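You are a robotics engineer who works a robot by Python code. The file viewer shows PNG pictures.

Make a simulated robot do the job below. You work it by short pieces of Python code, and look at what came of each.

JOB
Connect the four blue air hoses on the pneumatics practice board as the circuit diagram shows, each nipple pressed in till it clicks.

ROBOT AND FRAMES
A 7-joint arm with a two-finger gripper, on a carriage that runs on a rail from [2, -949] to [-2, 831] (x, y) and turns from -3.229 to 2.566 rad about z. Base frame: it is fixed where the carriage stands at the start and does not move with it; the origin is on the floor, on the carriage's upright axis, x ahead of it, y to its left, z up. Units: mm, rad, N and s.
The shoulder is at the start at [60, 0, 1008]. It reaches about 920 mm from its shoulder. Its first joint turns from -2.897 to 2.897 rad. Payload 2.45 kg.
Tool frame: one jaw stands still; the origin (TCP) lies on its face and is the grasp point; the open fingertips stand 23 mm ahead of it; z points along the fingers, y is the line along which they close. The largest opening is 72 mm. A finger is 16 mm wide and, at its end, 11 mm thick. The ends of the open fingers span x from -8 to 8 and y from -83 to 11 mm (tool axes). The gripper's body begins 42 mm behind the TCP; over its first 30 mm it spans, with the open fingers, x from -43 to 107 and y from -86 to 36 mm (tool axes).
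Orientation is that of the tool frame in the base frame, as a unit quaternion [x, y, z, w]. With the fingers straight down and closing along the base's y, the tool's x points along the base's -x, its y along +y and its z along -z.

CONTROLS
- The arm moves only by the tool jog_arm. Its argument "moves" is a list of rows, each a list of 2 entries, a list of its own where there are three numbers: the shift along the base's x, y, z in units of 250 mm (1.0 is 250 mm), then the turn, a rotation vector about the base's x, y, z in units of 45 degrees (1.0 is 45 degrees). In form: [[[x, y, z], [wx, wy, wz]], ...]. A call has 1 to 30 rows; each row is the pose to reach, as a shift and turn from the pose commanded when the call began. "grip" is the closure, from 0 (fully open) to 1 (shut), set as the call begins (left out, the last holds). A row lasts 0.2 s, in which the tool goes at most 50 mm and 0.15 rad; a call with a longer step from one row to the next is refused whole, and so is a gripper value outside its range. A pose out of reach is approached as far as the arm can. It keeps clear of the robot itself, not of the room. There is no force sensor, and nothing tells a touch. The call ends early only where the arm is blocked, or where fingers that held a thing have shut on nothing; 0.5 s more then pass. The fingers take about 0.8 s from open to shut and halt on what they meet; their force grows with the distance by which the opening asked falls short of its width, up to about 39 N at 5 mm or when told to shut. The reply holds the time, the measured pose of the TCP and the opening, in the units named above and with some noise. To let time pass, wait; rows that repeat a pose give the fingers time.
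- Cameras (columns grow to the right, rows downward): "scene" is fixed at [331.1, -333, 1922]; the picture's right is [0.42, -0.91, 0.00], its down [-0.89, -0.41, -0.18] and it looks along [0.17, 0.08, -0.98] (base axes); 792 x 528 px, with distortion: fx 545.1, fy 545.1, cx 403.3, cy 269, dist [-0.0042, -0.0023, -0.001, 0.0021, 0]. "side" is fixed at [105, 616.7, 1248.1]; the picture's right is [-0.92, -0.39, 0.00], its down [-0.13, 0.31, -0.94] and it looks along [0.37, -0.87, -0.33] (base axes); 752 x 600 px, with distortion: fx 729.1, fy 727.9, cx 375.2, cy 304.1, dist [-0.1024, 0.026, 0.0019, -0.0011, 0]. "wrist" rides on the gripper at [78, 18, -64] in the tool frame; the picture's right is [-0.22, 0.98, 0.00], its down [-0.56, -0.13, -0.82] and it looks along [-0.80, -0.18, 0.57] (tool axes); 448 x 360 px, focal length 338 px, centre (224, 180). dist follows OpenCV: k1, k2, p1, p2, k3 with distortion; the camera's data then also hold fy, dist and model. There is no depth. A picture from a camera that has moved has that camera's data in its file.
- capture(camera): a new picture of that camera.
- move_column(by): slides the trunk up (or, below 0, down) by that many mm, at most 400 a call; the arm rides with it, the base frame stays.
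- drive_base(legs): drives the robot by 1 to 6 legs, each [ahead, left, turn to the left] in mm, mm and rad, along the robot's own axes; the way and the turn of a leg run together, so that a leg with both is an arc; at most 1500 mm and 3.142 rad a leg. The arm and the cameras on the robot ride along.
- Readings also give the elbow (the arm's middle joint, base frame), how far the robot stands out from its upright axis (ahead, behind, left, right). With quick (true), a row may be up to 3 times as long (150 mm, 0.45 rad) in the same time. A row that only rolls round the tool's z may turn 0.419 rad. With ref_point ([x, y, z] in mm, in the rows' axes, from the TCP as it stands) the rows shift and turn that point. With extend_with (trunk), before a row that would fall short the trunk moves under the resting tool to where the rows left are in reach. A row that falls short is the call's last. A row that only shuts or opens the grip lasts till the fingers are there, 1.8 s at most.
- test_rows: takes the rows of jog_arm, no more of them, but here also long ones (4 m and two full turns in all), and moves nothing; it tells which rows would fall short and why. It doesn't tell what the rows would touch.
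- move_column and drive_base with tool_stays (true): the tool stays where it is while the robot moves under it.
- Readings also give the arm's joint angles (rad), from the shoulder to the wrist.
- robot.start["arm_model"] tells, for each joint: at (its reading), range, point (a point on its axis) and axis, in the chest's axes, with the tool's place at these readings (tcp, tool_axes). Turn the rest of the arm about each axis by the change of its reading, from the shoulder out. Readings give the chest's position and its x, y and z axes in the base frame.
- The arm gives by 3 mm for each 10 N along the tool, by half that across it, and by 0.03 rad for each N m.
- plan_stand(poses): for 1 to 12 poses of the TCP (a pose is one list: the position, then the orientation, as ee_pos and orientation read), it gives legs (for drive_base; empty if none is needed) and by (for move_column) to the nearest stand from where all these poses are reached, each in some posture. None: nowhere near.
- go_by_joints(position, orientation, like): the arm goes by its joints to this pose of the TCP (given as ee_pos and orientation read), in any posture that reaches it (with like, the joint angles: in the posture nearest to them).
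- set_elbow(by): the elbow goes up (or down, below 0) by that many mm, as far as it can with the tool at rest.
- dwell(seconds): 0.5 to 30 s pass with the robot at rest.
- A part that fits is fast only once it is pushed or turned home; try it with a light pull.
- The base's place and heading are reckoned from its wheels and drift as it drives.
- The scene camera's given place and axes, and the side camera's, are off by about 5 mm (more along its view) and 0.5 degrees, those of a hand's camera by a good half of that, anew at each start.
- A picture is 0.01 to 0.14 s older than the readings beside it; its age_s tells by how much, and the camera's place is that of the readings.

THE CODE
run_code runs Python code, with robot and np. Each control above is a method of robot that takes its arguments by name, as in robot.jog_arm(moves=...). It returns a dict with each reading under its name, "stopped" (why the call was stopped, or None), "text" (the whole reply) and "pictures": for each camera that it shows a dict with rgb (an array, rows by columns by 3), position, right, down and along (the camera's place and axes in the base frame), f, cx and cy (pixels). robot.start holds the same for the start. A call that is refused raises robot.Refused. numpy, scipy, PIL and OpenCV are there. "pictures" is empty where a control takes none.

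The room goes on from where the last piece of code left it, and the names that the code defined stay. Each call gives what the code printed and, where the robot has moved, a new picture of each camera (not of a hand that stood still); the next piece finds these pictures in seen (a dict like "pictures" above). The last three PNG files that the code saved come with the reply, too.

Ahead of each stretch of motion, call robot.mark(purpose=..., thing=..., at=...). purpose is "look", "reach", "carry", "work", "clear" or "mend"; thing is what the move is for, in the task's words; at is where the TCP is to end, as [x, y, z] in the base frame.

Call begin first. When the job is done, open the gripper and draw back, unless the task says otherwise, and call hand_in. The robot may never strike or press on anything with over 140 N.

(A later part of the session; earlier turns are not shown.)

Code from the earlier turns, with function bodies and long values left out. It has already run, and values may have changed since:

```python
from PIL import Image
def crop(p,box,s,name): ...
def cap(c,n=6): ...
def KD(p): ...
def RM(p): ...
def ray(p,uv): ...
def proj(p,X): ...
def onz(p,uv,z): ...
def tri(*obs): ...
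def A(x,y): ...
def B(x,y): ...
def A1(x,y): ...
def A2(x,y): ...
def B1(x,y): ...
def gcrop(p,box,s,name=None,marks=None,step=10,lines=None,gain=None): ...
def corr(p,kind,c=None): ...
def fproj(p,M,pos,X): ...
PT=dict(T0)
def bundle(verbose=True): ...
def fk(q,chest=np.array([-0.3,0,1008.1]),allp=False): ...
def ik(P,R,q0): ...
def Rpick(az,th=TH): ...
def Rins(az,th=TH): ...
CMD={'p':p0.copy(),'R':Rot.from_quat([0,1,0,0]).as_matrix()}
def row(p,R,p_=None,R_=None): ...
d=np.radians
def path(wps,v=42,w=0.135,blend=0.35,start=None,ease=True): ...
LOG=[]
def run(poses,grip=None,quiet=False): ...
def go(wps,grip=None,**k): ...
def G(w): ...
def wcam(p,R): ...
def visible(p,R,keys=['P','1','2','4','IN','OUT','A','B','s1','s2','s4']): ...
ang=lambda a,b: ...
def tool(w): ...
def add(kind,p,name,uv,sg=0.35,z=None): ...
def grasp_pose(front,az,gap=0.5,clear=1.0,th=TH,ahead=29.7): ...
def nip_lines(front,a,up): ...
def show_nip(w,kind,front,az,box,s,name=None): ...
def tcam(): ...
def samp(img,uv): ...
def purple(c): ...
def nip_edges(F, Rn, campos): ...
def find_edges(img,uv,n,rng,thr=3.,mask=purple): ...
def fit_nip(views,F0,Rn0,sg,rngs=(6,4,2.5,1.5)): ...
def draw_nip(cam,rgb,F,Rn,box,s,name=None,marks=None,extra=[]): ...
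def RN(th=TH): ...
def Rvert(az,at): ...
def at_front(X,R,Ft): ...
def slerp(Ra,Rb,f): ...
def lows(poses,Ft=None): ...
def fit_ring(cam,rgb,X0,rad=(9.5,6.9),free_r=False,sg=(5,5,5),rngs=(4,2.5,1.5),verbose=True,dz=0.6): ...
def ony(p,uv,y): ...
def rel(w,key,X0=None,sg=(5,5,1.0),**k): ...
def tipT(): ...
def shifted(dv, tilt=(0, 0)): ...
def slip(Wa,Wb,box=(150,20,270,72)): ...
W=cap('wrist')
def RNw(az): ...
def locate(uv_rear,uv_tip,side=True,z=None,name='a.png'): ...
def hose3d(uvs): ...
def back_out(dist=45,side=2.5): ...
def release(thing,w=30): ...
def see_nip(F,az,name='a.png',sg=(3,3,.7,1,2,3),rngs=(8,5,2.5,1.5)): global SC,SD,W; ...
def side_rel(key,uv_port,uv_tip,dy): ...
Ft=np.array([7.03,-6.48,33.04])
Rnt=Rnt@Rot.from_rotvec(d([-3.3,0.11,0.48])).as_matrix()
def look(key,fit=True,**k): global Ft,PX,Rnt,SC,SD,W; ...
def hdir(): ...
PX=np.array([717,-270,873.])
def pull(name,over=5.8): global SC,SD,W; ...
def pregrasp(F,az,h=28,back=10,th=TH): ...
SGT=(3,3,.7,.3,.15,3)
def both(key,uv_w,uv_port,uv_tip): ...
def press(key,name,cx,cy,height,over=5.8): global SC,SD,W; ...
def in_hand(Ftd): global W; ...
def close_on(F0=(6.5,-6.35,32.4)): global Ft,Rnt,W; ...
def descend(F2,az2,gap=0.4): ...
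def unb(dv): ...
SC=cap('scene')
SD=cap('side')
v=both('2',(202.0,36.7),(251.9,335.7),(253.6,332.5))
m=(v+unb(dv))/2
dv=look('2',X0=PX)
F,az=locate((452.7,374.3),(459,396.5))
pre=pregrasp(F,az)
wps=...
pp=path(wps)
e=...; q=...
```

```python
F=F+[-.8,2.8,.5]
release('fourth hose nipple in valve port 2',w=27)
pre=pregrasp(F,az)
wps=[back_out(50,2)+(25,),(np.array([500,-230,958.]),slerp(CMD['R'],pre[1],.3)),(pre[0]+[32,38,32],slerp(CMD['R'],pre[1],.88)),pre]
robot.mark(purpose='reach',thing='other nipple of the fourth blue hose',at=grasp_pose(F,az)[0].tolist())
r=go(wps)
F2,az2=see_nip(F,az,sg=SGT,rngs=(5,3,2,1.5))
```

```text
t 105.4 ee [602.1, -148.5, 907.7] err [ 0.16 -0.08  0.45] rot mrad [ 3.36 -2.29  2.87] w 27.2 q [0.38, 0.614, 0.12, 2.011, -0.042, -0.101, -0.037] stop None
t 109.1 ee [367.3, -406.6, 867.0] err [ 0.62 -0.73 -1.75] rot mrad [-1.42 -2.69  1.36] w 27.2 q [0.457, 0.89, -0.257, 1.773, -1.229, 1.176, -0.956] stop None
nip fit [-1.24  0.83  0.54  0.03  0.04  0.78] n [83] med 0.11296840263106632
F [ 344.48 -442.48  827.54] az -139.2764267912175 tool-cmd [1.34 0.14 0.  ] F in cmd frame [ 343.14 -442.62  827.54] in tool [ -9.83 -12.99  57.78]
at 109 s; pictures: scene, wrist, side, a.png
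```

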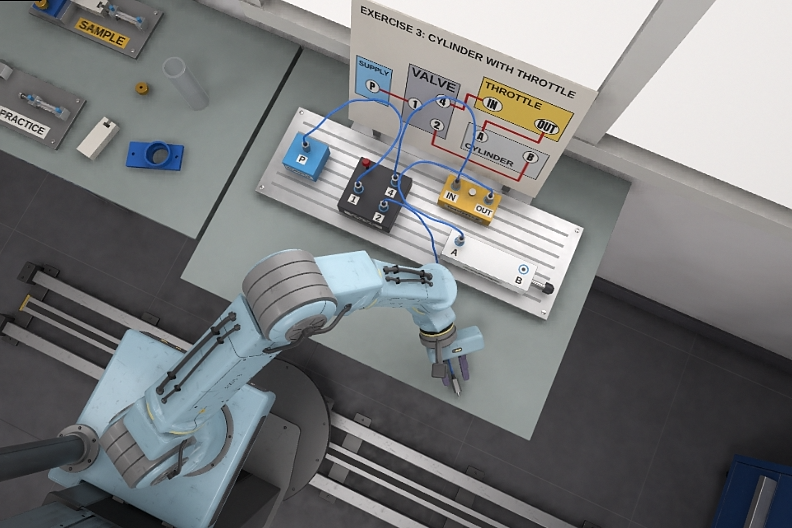

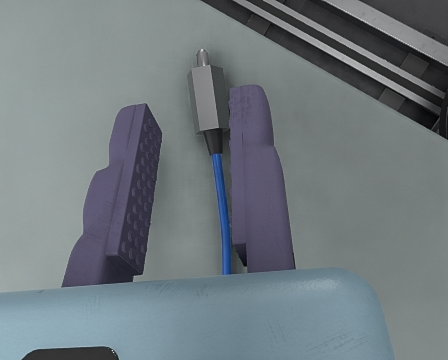

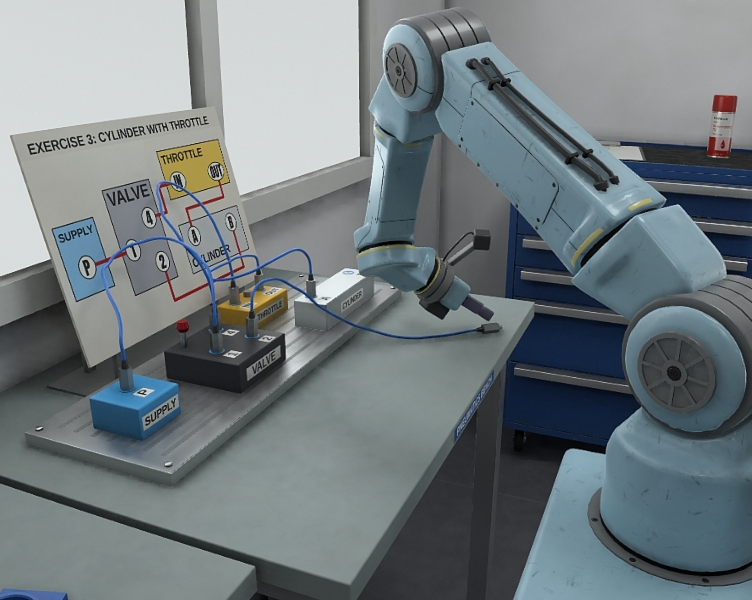

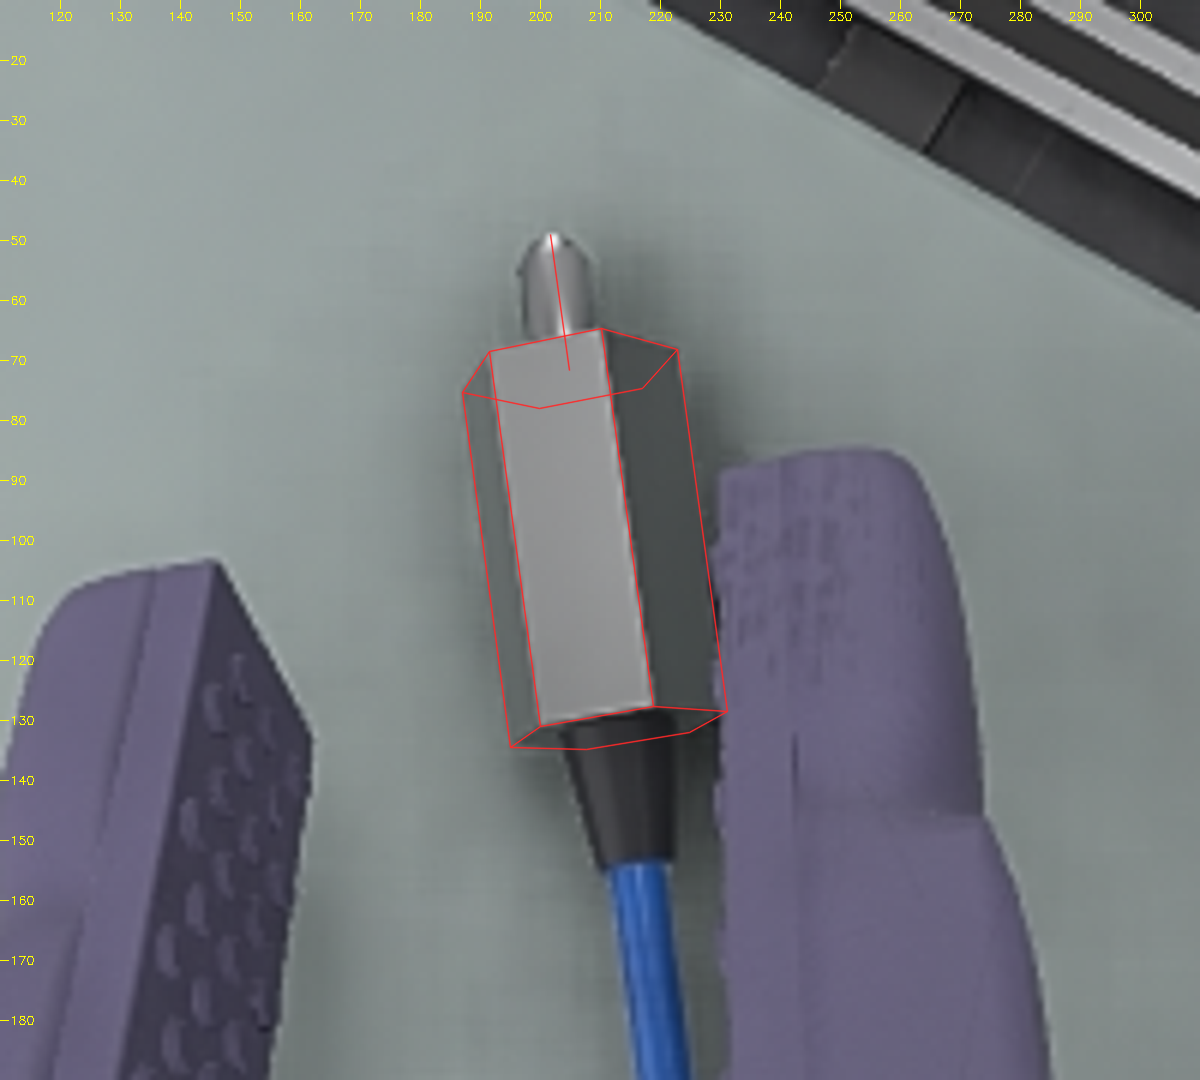

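```python
r=descend(F2,az2,gap=0.5)
Ftd=RN()@[-8.6,29.7,-13.4]; Fq,Rq=in_hand(Ftd)
ok=np.linalg.norm(Fq-Ftd)<2.2 and ang(Rq,RN())<d(1.6)
if ok: ok=close_on(Fq*[1,0,1]+[0,-6.4,0])
print(ok)
AZ=d(15); Ri=Rvert(AZ,Rnt[:,1]); Fw=CMD['p']+CMD['R']@Ft; Rg=CMD['R']; hv=np.array([np.cos(AZ),np.sin(AZ),0])
OFFt=np.array([-2.2,2.2,0.5])
wps=[at_front(Fw+[9,3,32],Rg,Ft)+(22,),at_front([465,-452,918],slerp(Rg,Ri,.55),Ft),at_front([572,-466,916],slerp(Rg,Ri,.97),Ft),at_front(PT['B']+OFFt-5*hv+[0,0,16],Ri,Ft)+(16,)]
t=robot.test_rows(moves=[row(*s) for s in path(wps)])['text']; print(t); lows(path(wps)[-9:],Ft)
```

```text
t 110.4 ee [361.1, -416.9, 840.2] err [ 1.05 -0.16 -0.55] rot mrad [-1.83 -3.77 -4.67] w 27.2 q [0.478, 0.948, -0.26, 1.765, -1.243, 1.117, -0.901] stop None
nip fit [ 0.17 -0.99  0.11 -0.23  0.09  0.44] n [71] med 0.09968862678778478
nipple in tool: side, ahead, up [ -8.43  28.71 -13.29]
t 111.1 ee [361.2, -416.9, 840.1] err [ 1.15 -0.16 -0.65] rot mrad [-1.83 -3.77 -4.67] w 14.3 q [0.478, 0.948, -0.26, 1.765, -1.243, 1.117, -0.901] stop None
nip fit [-0.14  0.36  0.35 -0.05  0.83  0.02] n [58] med 0.11785318109019488
Ft [ 6.07 -6.54 31.23] [ -6.54  29.07 -12.94] [ 0.57 -0.    0.82]
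True
every row is in reach
[ 470. -453.  917.] {'ftip': [475, -430, 922], 'body': [480, -393, 984], 'box': [504, -399, 990], 'cam': [385, -439, 1002]}
[ 490. -455.  916.] {'ftip': [481, -439, 923], 'body': [450, -420, 985], 'box': [517, -407, 996], 'cam': [397, -444, 992]}
[ 511. -458.  916.] {'ftip': [501, -442, 922], 'body': [464, -425, 981], 'box': [530, -415, 1000], 'cam': [410, -448, 981]}
[ 531. -460.  915.] {'ftip': [521, -445, 921], 'body': [478, -430, 977], 'box': [542, -423, 1004], 'cam': [428, -483, 969]}
[ 552. -463.  915.] {'ftip': [542, -448, 921], 'body': [493, -435, 972], 'box': [553, -432, 1007], 'cam': [443, -485, 956]}
[ 571. -465.  914.] {'ftip': [561, -450, 920], 'body': [508, -438, 967], 'box': [564, -438, 1007], 'cam': [458, -486, 943]}
[ 586. -464.  908.] {'ftip': [575, -448, 914], 'body': [521, -437, 959], 'box': [576, -438, 1001], 'cam': [472, -484, 933]}
[ 600. -461.  901.] {'ftip': [589, -446, 906], 'body': [534, -435, 951], 'box': [589, -437, 994], 'cam': [485, -482, 923]}
[ 606. -460.  897.] {'ftip': [606, -484, 902], 'body': [572, -552, 946], 'box': [605, -474, 990], 'cam': [492, -480, 919]}
at 111 s; pictures: scene, wrist, side, a.png, c.png
```

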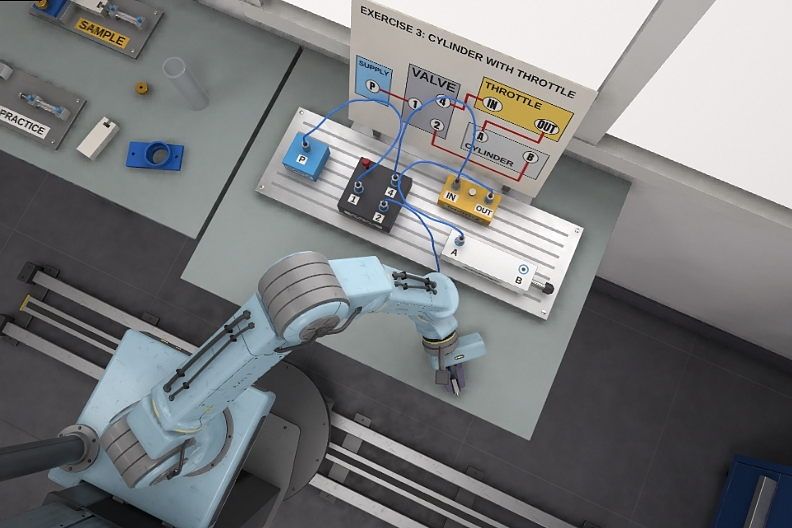

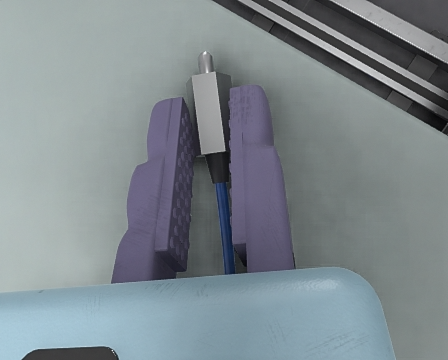

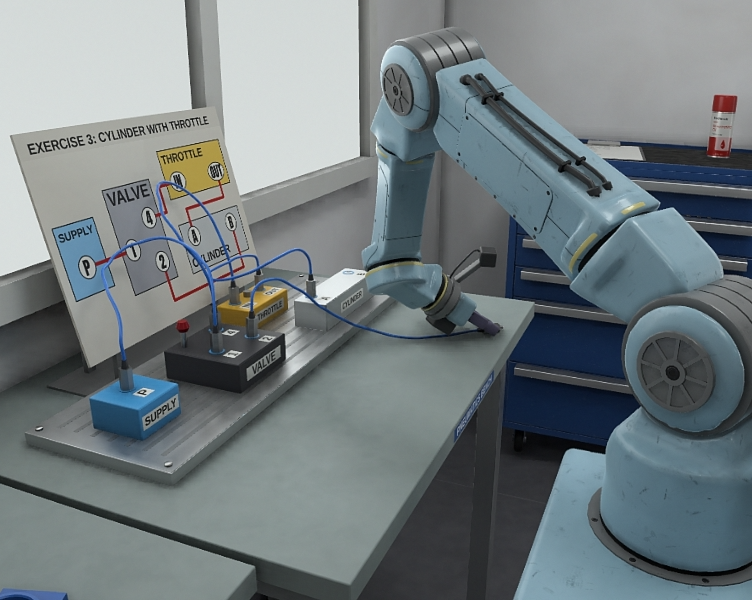

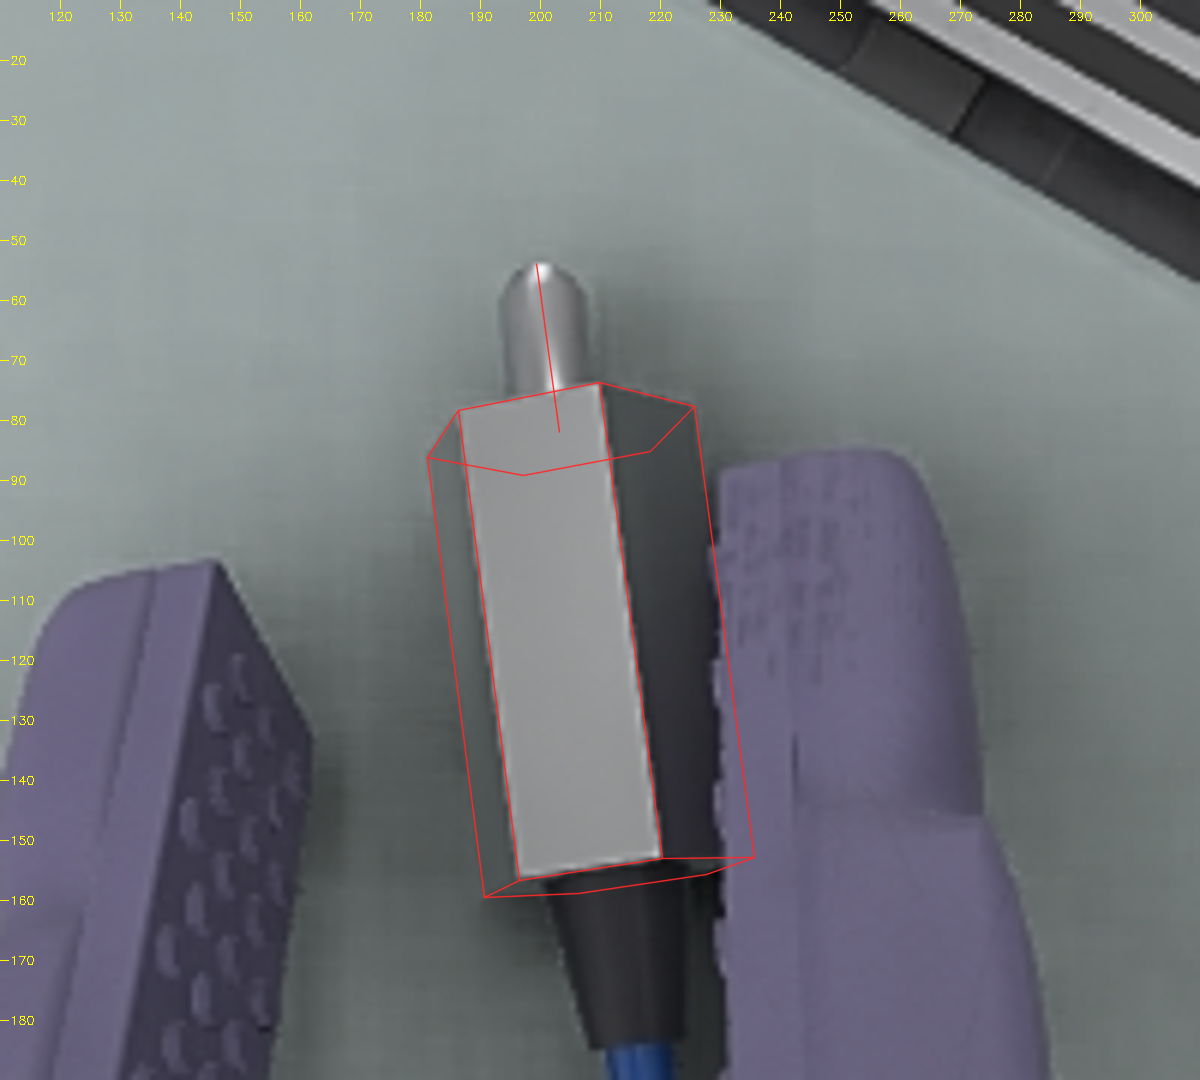

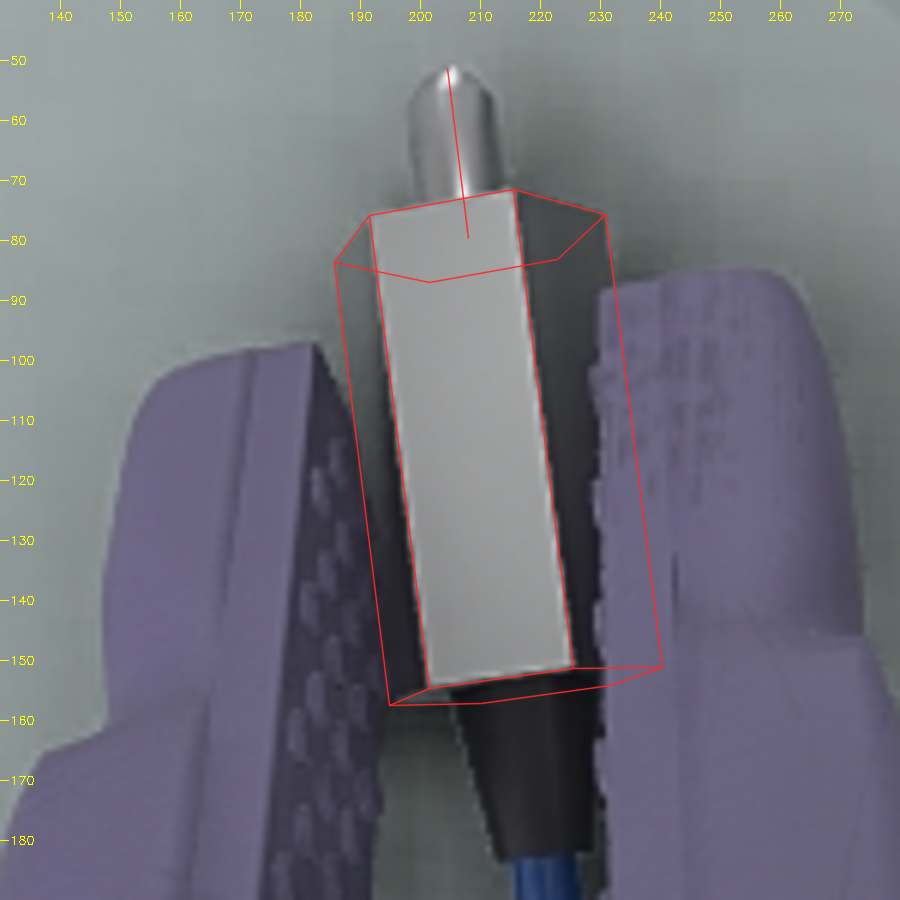

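```python
robot.mark(purpose='carry',thing='fourth hose nipple to cylinder port B',at=at_front(PT['B'],Ri,Ft)[0].tolist())
r=go(wps)
dv=look('B',X0=PT['B']+OFFt,rngs=(8,4,2.5,1.5)); print(unb(dv))
```

```text
t 114.9 ee [594.0, -456.8, 924.8] err [ 1.67  0.3  -1.  ] rot mrad [-0.29  3.39 -2.9 ] w 14.3 q [1.1, 1.014, 0.545, 1.166, -0.106, 0.871, -1.421] stop None
nip fit [-0.05 -0.    0.07  0.03  0.22  0.05] n [45] med 0.10127663960423779
Ft [ 6.13 -6.59 31.19] [ 0.57 -0.    0.82]
ring [-0.57 -0.35 -1.46 10.2   7.12] [72, 72] med 0.18
port [ 610.75 -459.12  879.26] tip [ 607.8  -459.78  884.76] port-tip [ 2.96  0.65 -5.5 ] axis [-0.24 -0.13]
[ 4.24  0.75 -6.06]
at 115 s; pictures: scene, wrist, side, a.png
```

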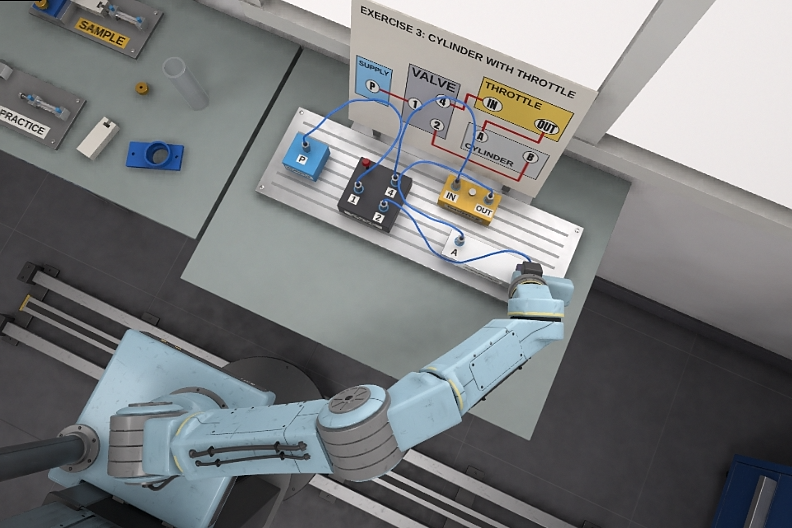

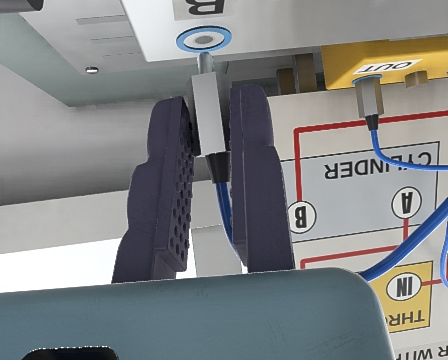

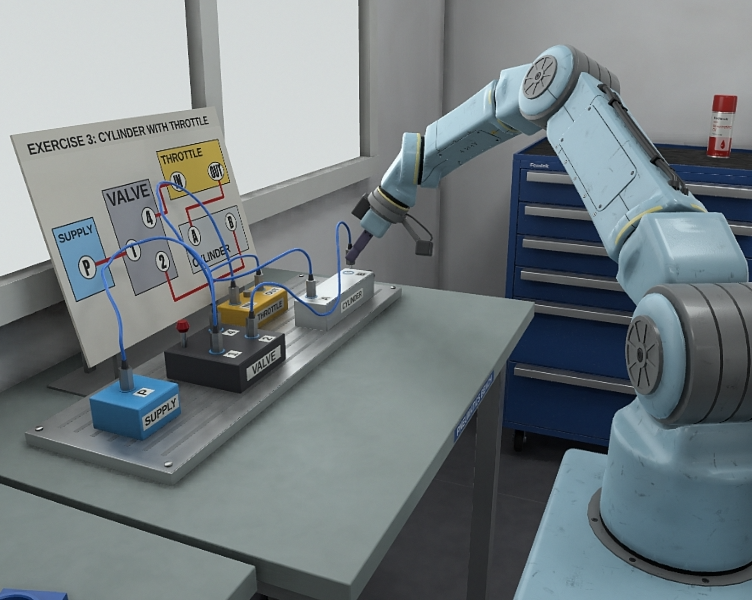

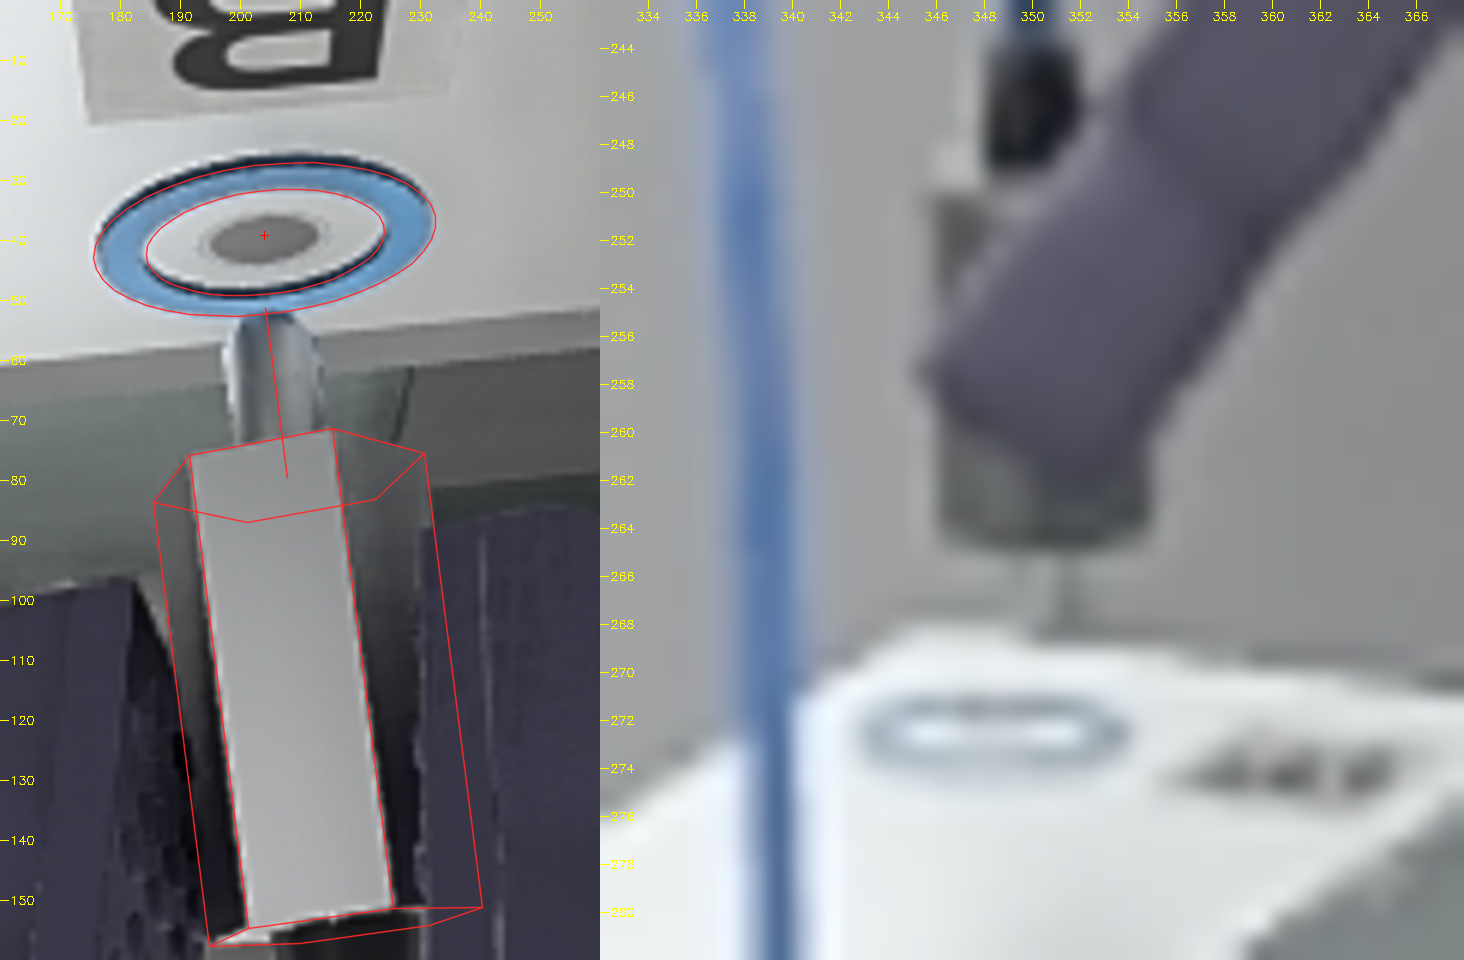

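```python
v=both('B',(204.0,39.5),(348.3,272.5),(350.6,268.9)); m=(v+unb(dv))/2
r=go([shifted([m[0]-.5,m[1],m[2]+3.0])],v=7)
dv=look('B',X0=PX); print(unb(dv))
```

```text
both [ 4.12  0.73 -5.92] [ 0.   -0.1  -0.08 -0.65]
t 115.6 ee [596.3, -457.1, 922.4] err [ 0.29 -0.73 -0.41] rot mrad [-0.37  3.98 -3.15] w 14.3 q [1.093, 1.023, 0.541, 1.157, -0.108, 0.867, -1.417] stop None
nip fit [-0.04 -0.02  0.02 -0.03  0.33  0.03] n [48] med 0.08316111247637392
Ft [ 6.13 -6.63 31.16] [ 0.57 -0.    0.82]
ring [-0.56 -0.81  1.72 10.2   7.12] [66, 64] med 0.23
port [ 610.19 -459.94  880.98] tip [ 610.97 -459.94  882.12] port-tip [-0.78 -0.   -1.13] axis [-0.24 -0.13]
[ 0.51  0.09 -1.67]
at 116 s; pictures: scene, wrist, side, a.png
```

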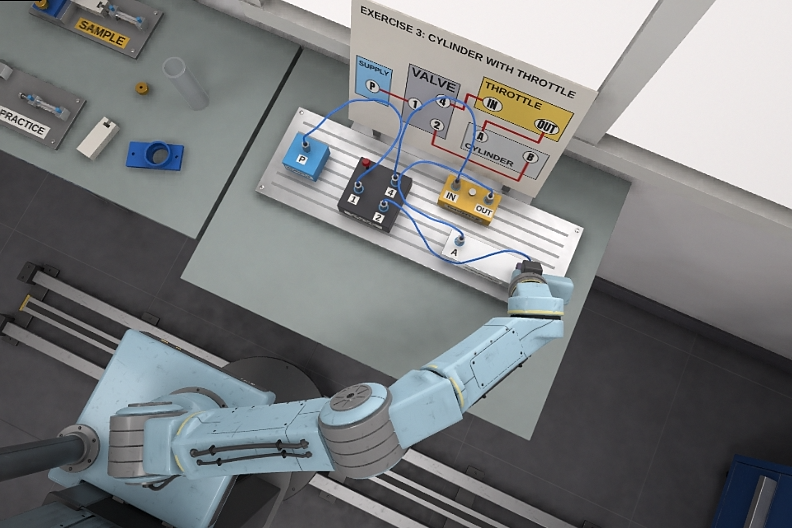

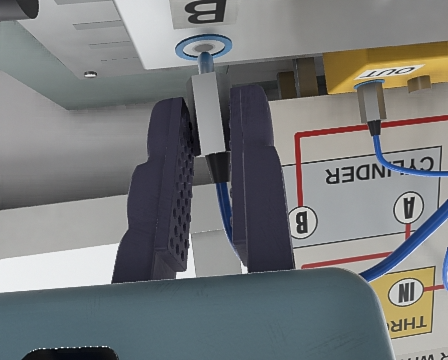

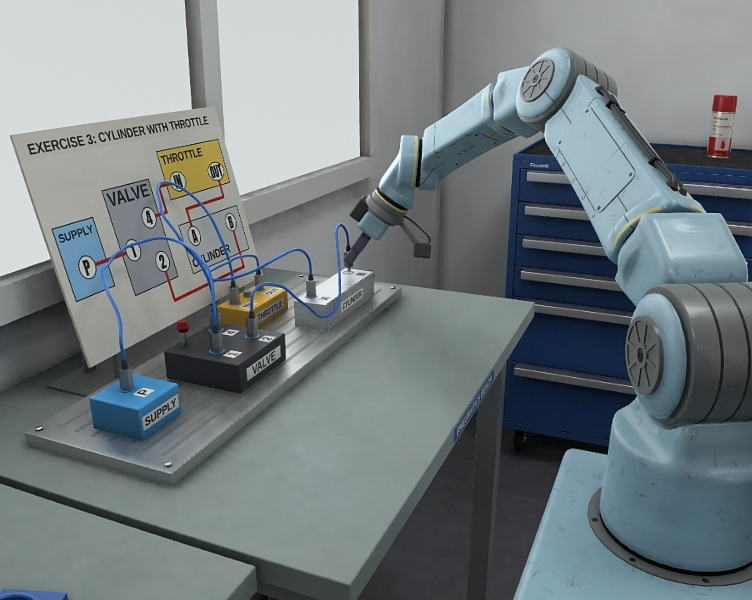

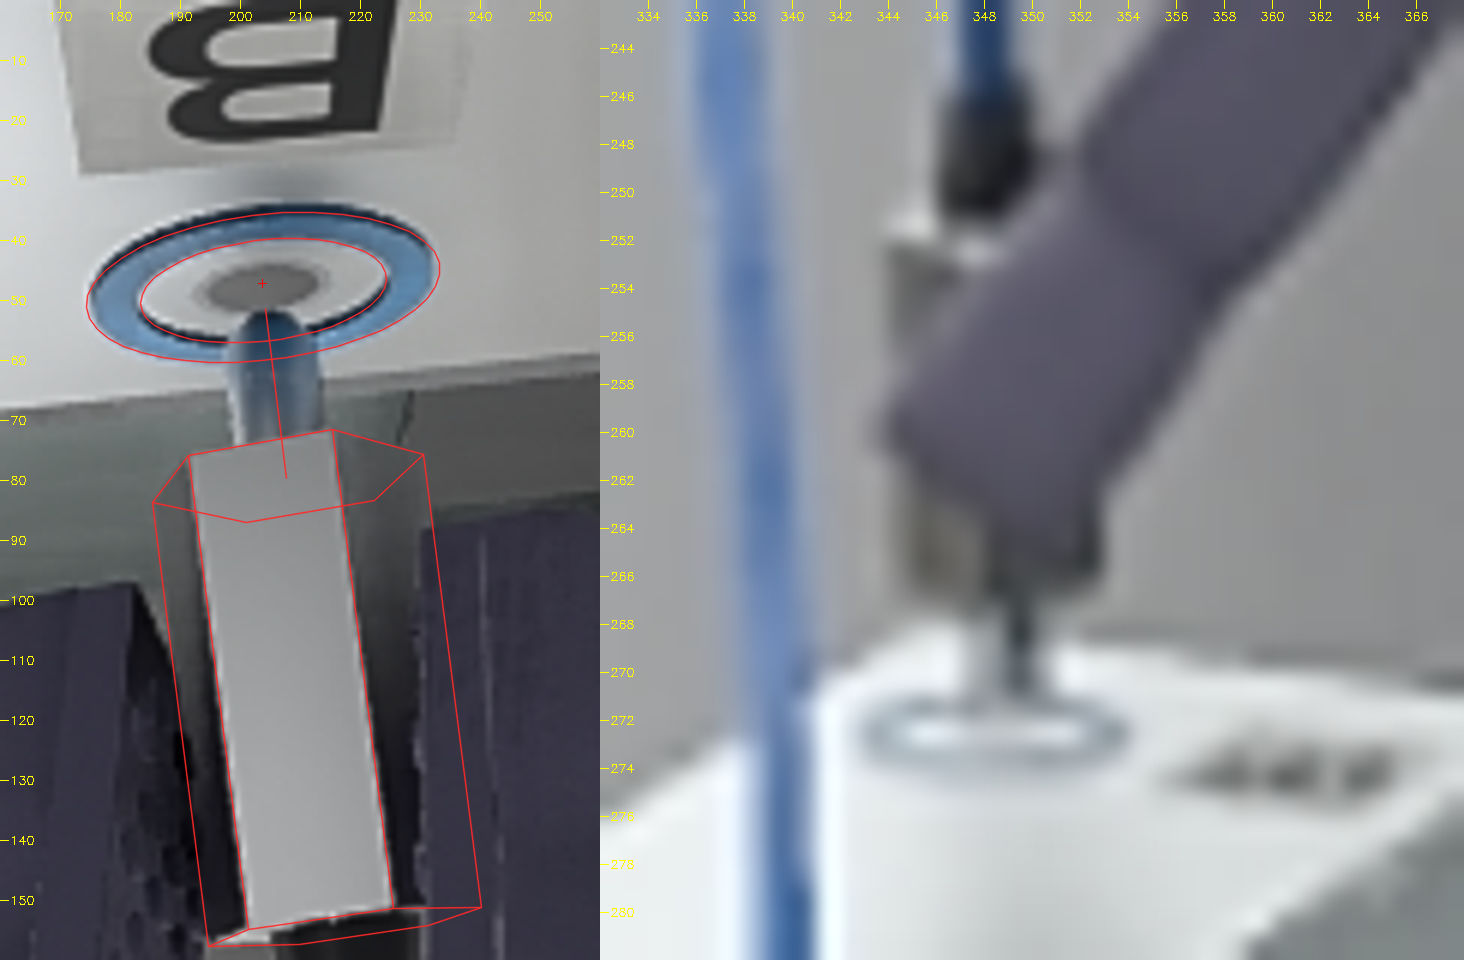

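```python
if press('B','cylinder port B',.6,.1,1.8): pull('cylinder port B')
```

```text
t 117.2 ee [598.9, -456.3, 911.1] err [ 1.13 -0.34  5.89] rot mrad [-2.28 -0.72 -1.76] w 14.3 q [1.093, 1.042, 0.546, 1.162, -0.101, 0.84, -1.421] stop None
depth 9.522259634141573
t 118.3 ee [599.1, -456.5, 911.1] err [ 2.49 -0.23 -2.51] rot mrad [ 1.85  1.75 -2.38] w 14.3 q [1.093, 1.04, 0.545, 1.161, -0.105, 0.848, -1.422] stop None
shift of block, of nipple in the hand picture (mm): [(array([ 0.02, -0.18]), 0.99), (array([-0.03,  0.01]), 1.0)]
at 119 s; pictures: scene, wrist, side, a.png
```

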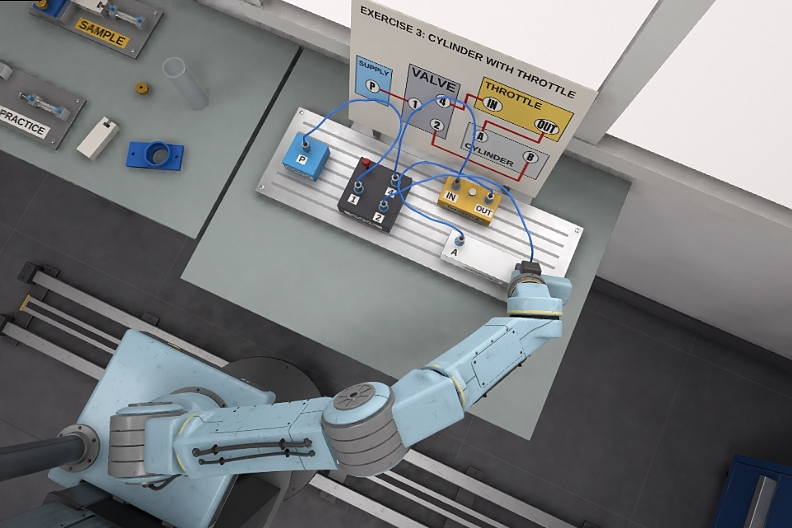

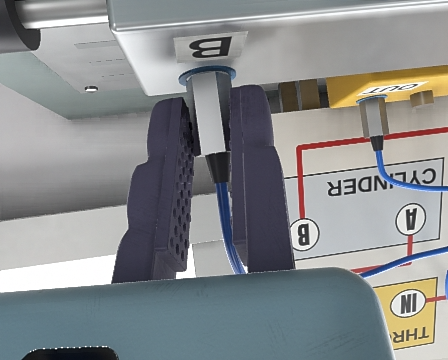

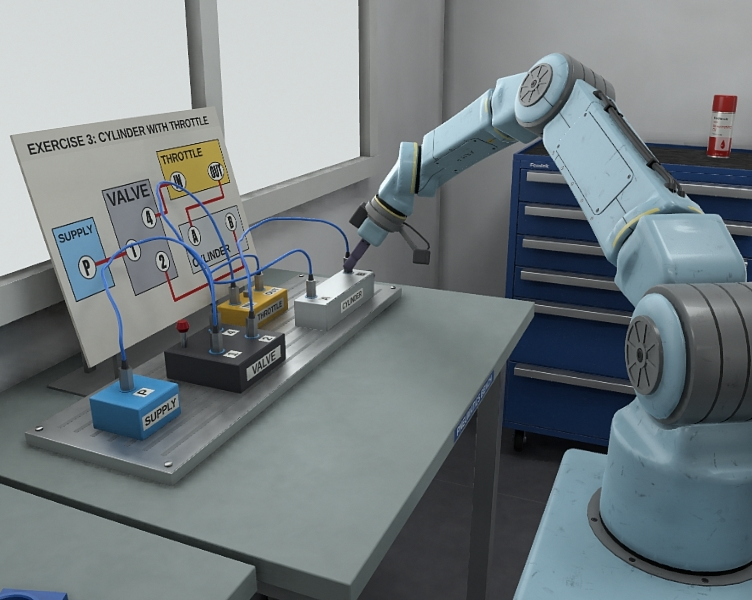

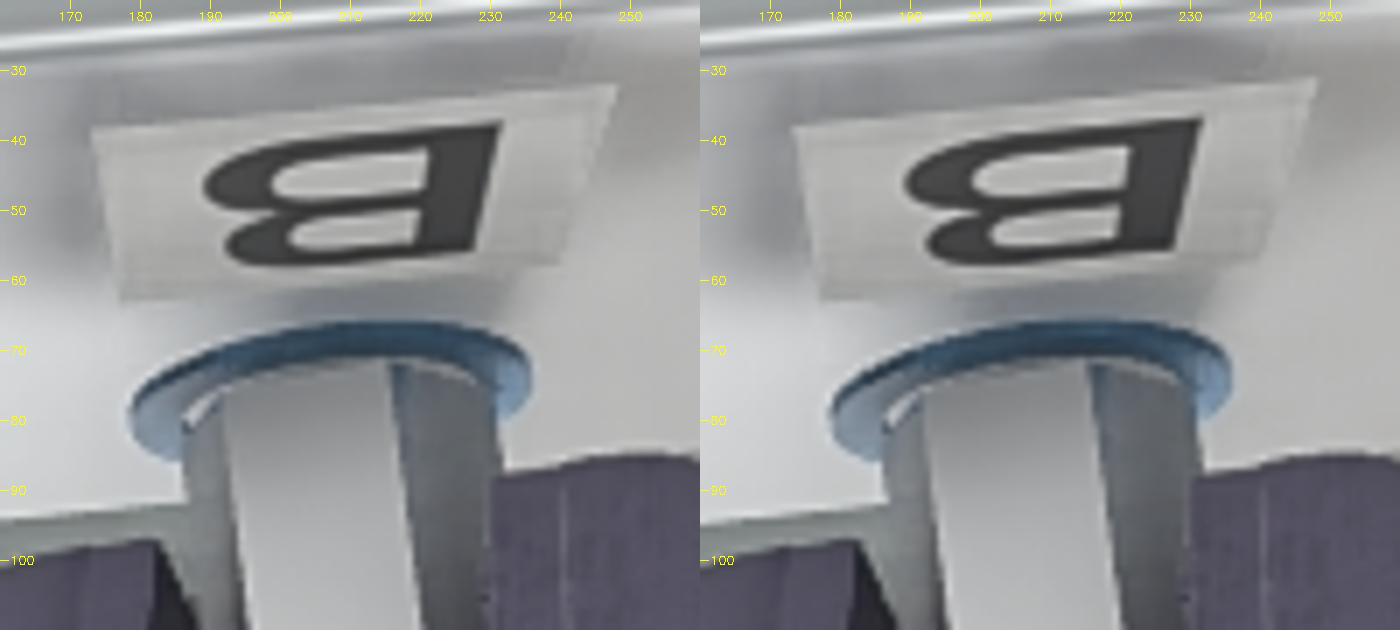

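```python
Wb=W
t=shifted(hdir()*3.0+[0,0,-(8.4+3.2)])
robot.mark(purpose='work',thing='press the nipple home in cylinder port B',at=t[0].tolist())
r=go([t+(4,)],ease=False); W=cap('wrist'); slip(Wb,W)
Image.fromarray(np.hstack([gcrop(x,(160,20,260,110),7,gain=.7) for x in (Wb,W)])).save('a.png')
```

```text
t 120.3 ee [597.8, -457.2, 909.4] err [-1.71 -1.71  7.39] rot mrad [-2.28 -0.72 -1.76] w 14.3 q [1.093, 1.044, 0.545, 1.162, -0.101, 0.836, -1.421] stop None
shift of block, of nipple in the hand picture (mm): [(array([0.13, 1.54]), 0.97), (array([ 0.02, -0.  ]), 1.0)]
at 120 s; pictures: scene, wrist, side, a.png
```

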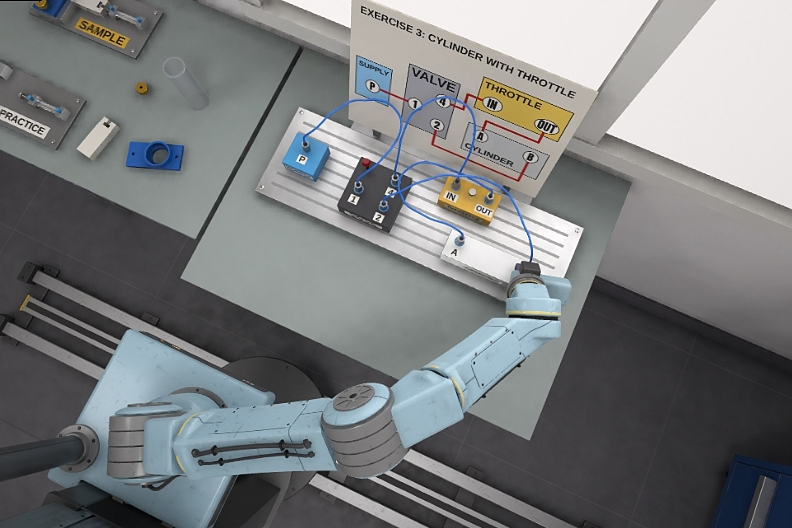

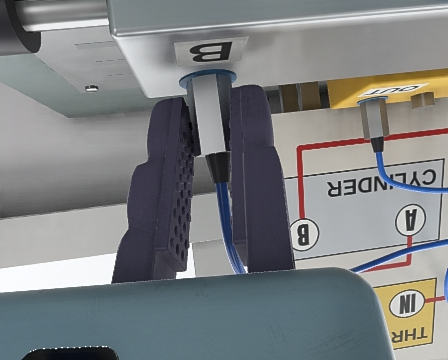

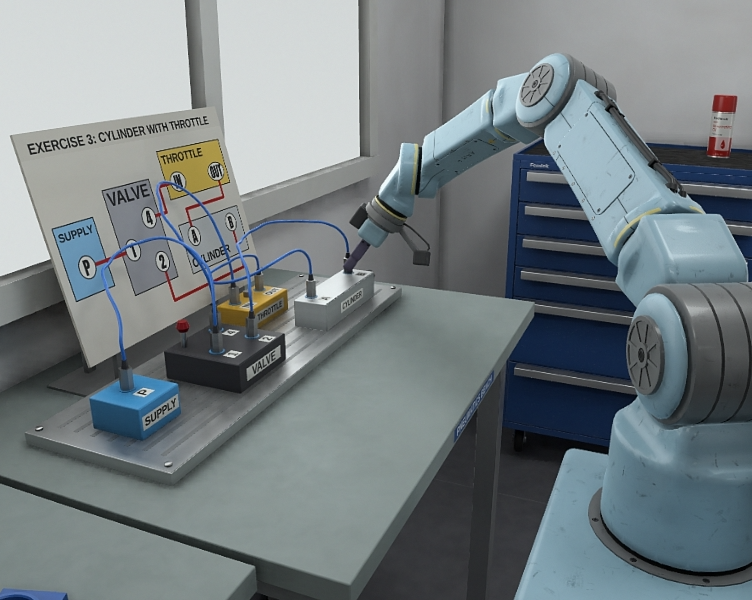

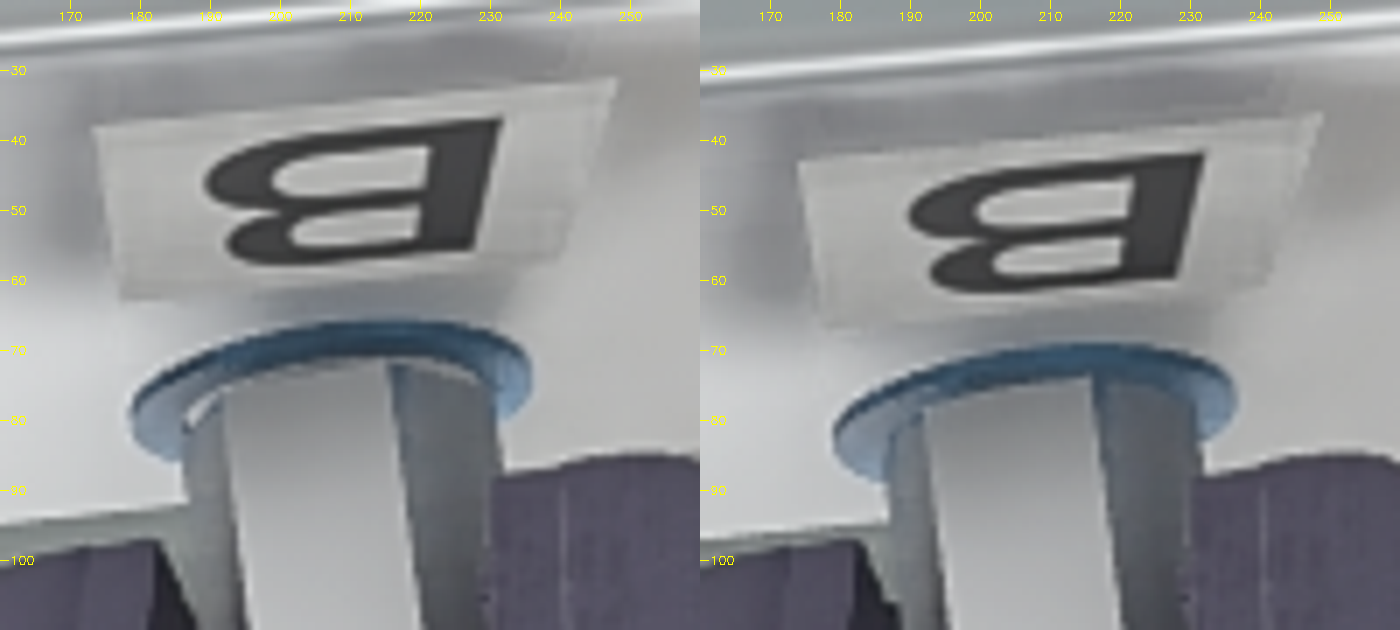

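```python
# where should the ring's near lower edge show if the hex front is on the block?
tc=tcam(); t_=np.linspace(0,2*np.pi,360)
for Ft_,nm in ((Ft,'B'),(np.array([7.03,-6.48,33.04]),'IN'),(np.array([5.83,-6.24,31.93]),'4'),(np.array([6.46,-6.66,32.32]),'P'),(np.array([4.54,-6.57,31.37]),'1'),(np.array([6.7,-6.5,31.63]),'OUT'),(np.array([4.79,-6.35,32.34]),'A'),(np.array([6.37,-6.35,31.66]),'2')):
    print(nm,[round(proj(tc,Ft_+g*RN()[:,1]+10.0*(np.outer(np.cos(t_),RN()[:,0])+np.outer(np.sin(t_),RN()[:,2])))[:,1].min(),1) for g in (0,.5,1)])
pull('cylinder port B',over=8.3)
release('fourth hose nipple in cylinder port B',w=27)
bo=back_out(55,2); end=(bo[0]+[-75,25,18],Rins(d(22),d(58)))
robot.mark(purpose='clear',thing='fourth hose nipple in cylinder port B',at=end[0].tolist())
r=go([bo+(25,),end])
W=cap('wrist',10);SD=cap('side',10);SC=cap('scene',10)
gcrop(W,(0,0,448,280),3.2,'b.png',step=20); gcrop(SC,(290,85,560,290),5.3,'c.png',step=10)
```

```text
B [np.float64(69.4), np.float64(67.8), np.float64(66.3)]
IN [np.float64(63.3), np.float64(61.7), np.float64(60.2)]
4 [np.float64(68.4), np.float64(66.9), np.float64(65.3)]
P [np.float64(66.3), np.float64(64.7), np.float64(63.2)]
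1 [np.float64(73.0), np.float64(71.4), np.float64(69.9)]
OUT [np.float64(66.9), np.float64(65.4), np.float64(63.8)]
A [np.float64(70.3), np.float64(68.8), np.float64(67.3)]
2 [np.float64(67.6), np.float64(66.1), np.float64(64.5)]
t 121.0 ee [598.2, -457.3, 909.7] err [-0.15 -1.5  -3.21] rot mrad [ 1.37  9.99 -4.21] w 14.3 q [1.087, 1.04, 0.538, 1.157, -0.106, 0.855, -1.417] stop None
shift of block, of nipple in the hand picture (mm): [(array([-0.05, -0.42]), 0.99), (array([-0.04,  0.01]), 1.0)]
t 121.8 ee [599.1, -454.8, 909.6] err [ 0.04 -0.22 -0.81] rot mrad [-4.87 -1.06 -6.74] w 27.1 q [1.089, 1.038, 0.545, 1.166, -0.101, 0.836, -1.415] stop None
t 123.5 ee [493.8, -435.6, 972.2] err [ 0.69  0.21 -1.29] rot mrad [-1.15  1.12 -1.2 ] w 27.1 q [1.319, 0.817, 0.649, 1.468, -0.141, 0.92, -1.573] stop None
at 123 s; pictures: scene, wrist, side, a.png, b.png, c.png
```

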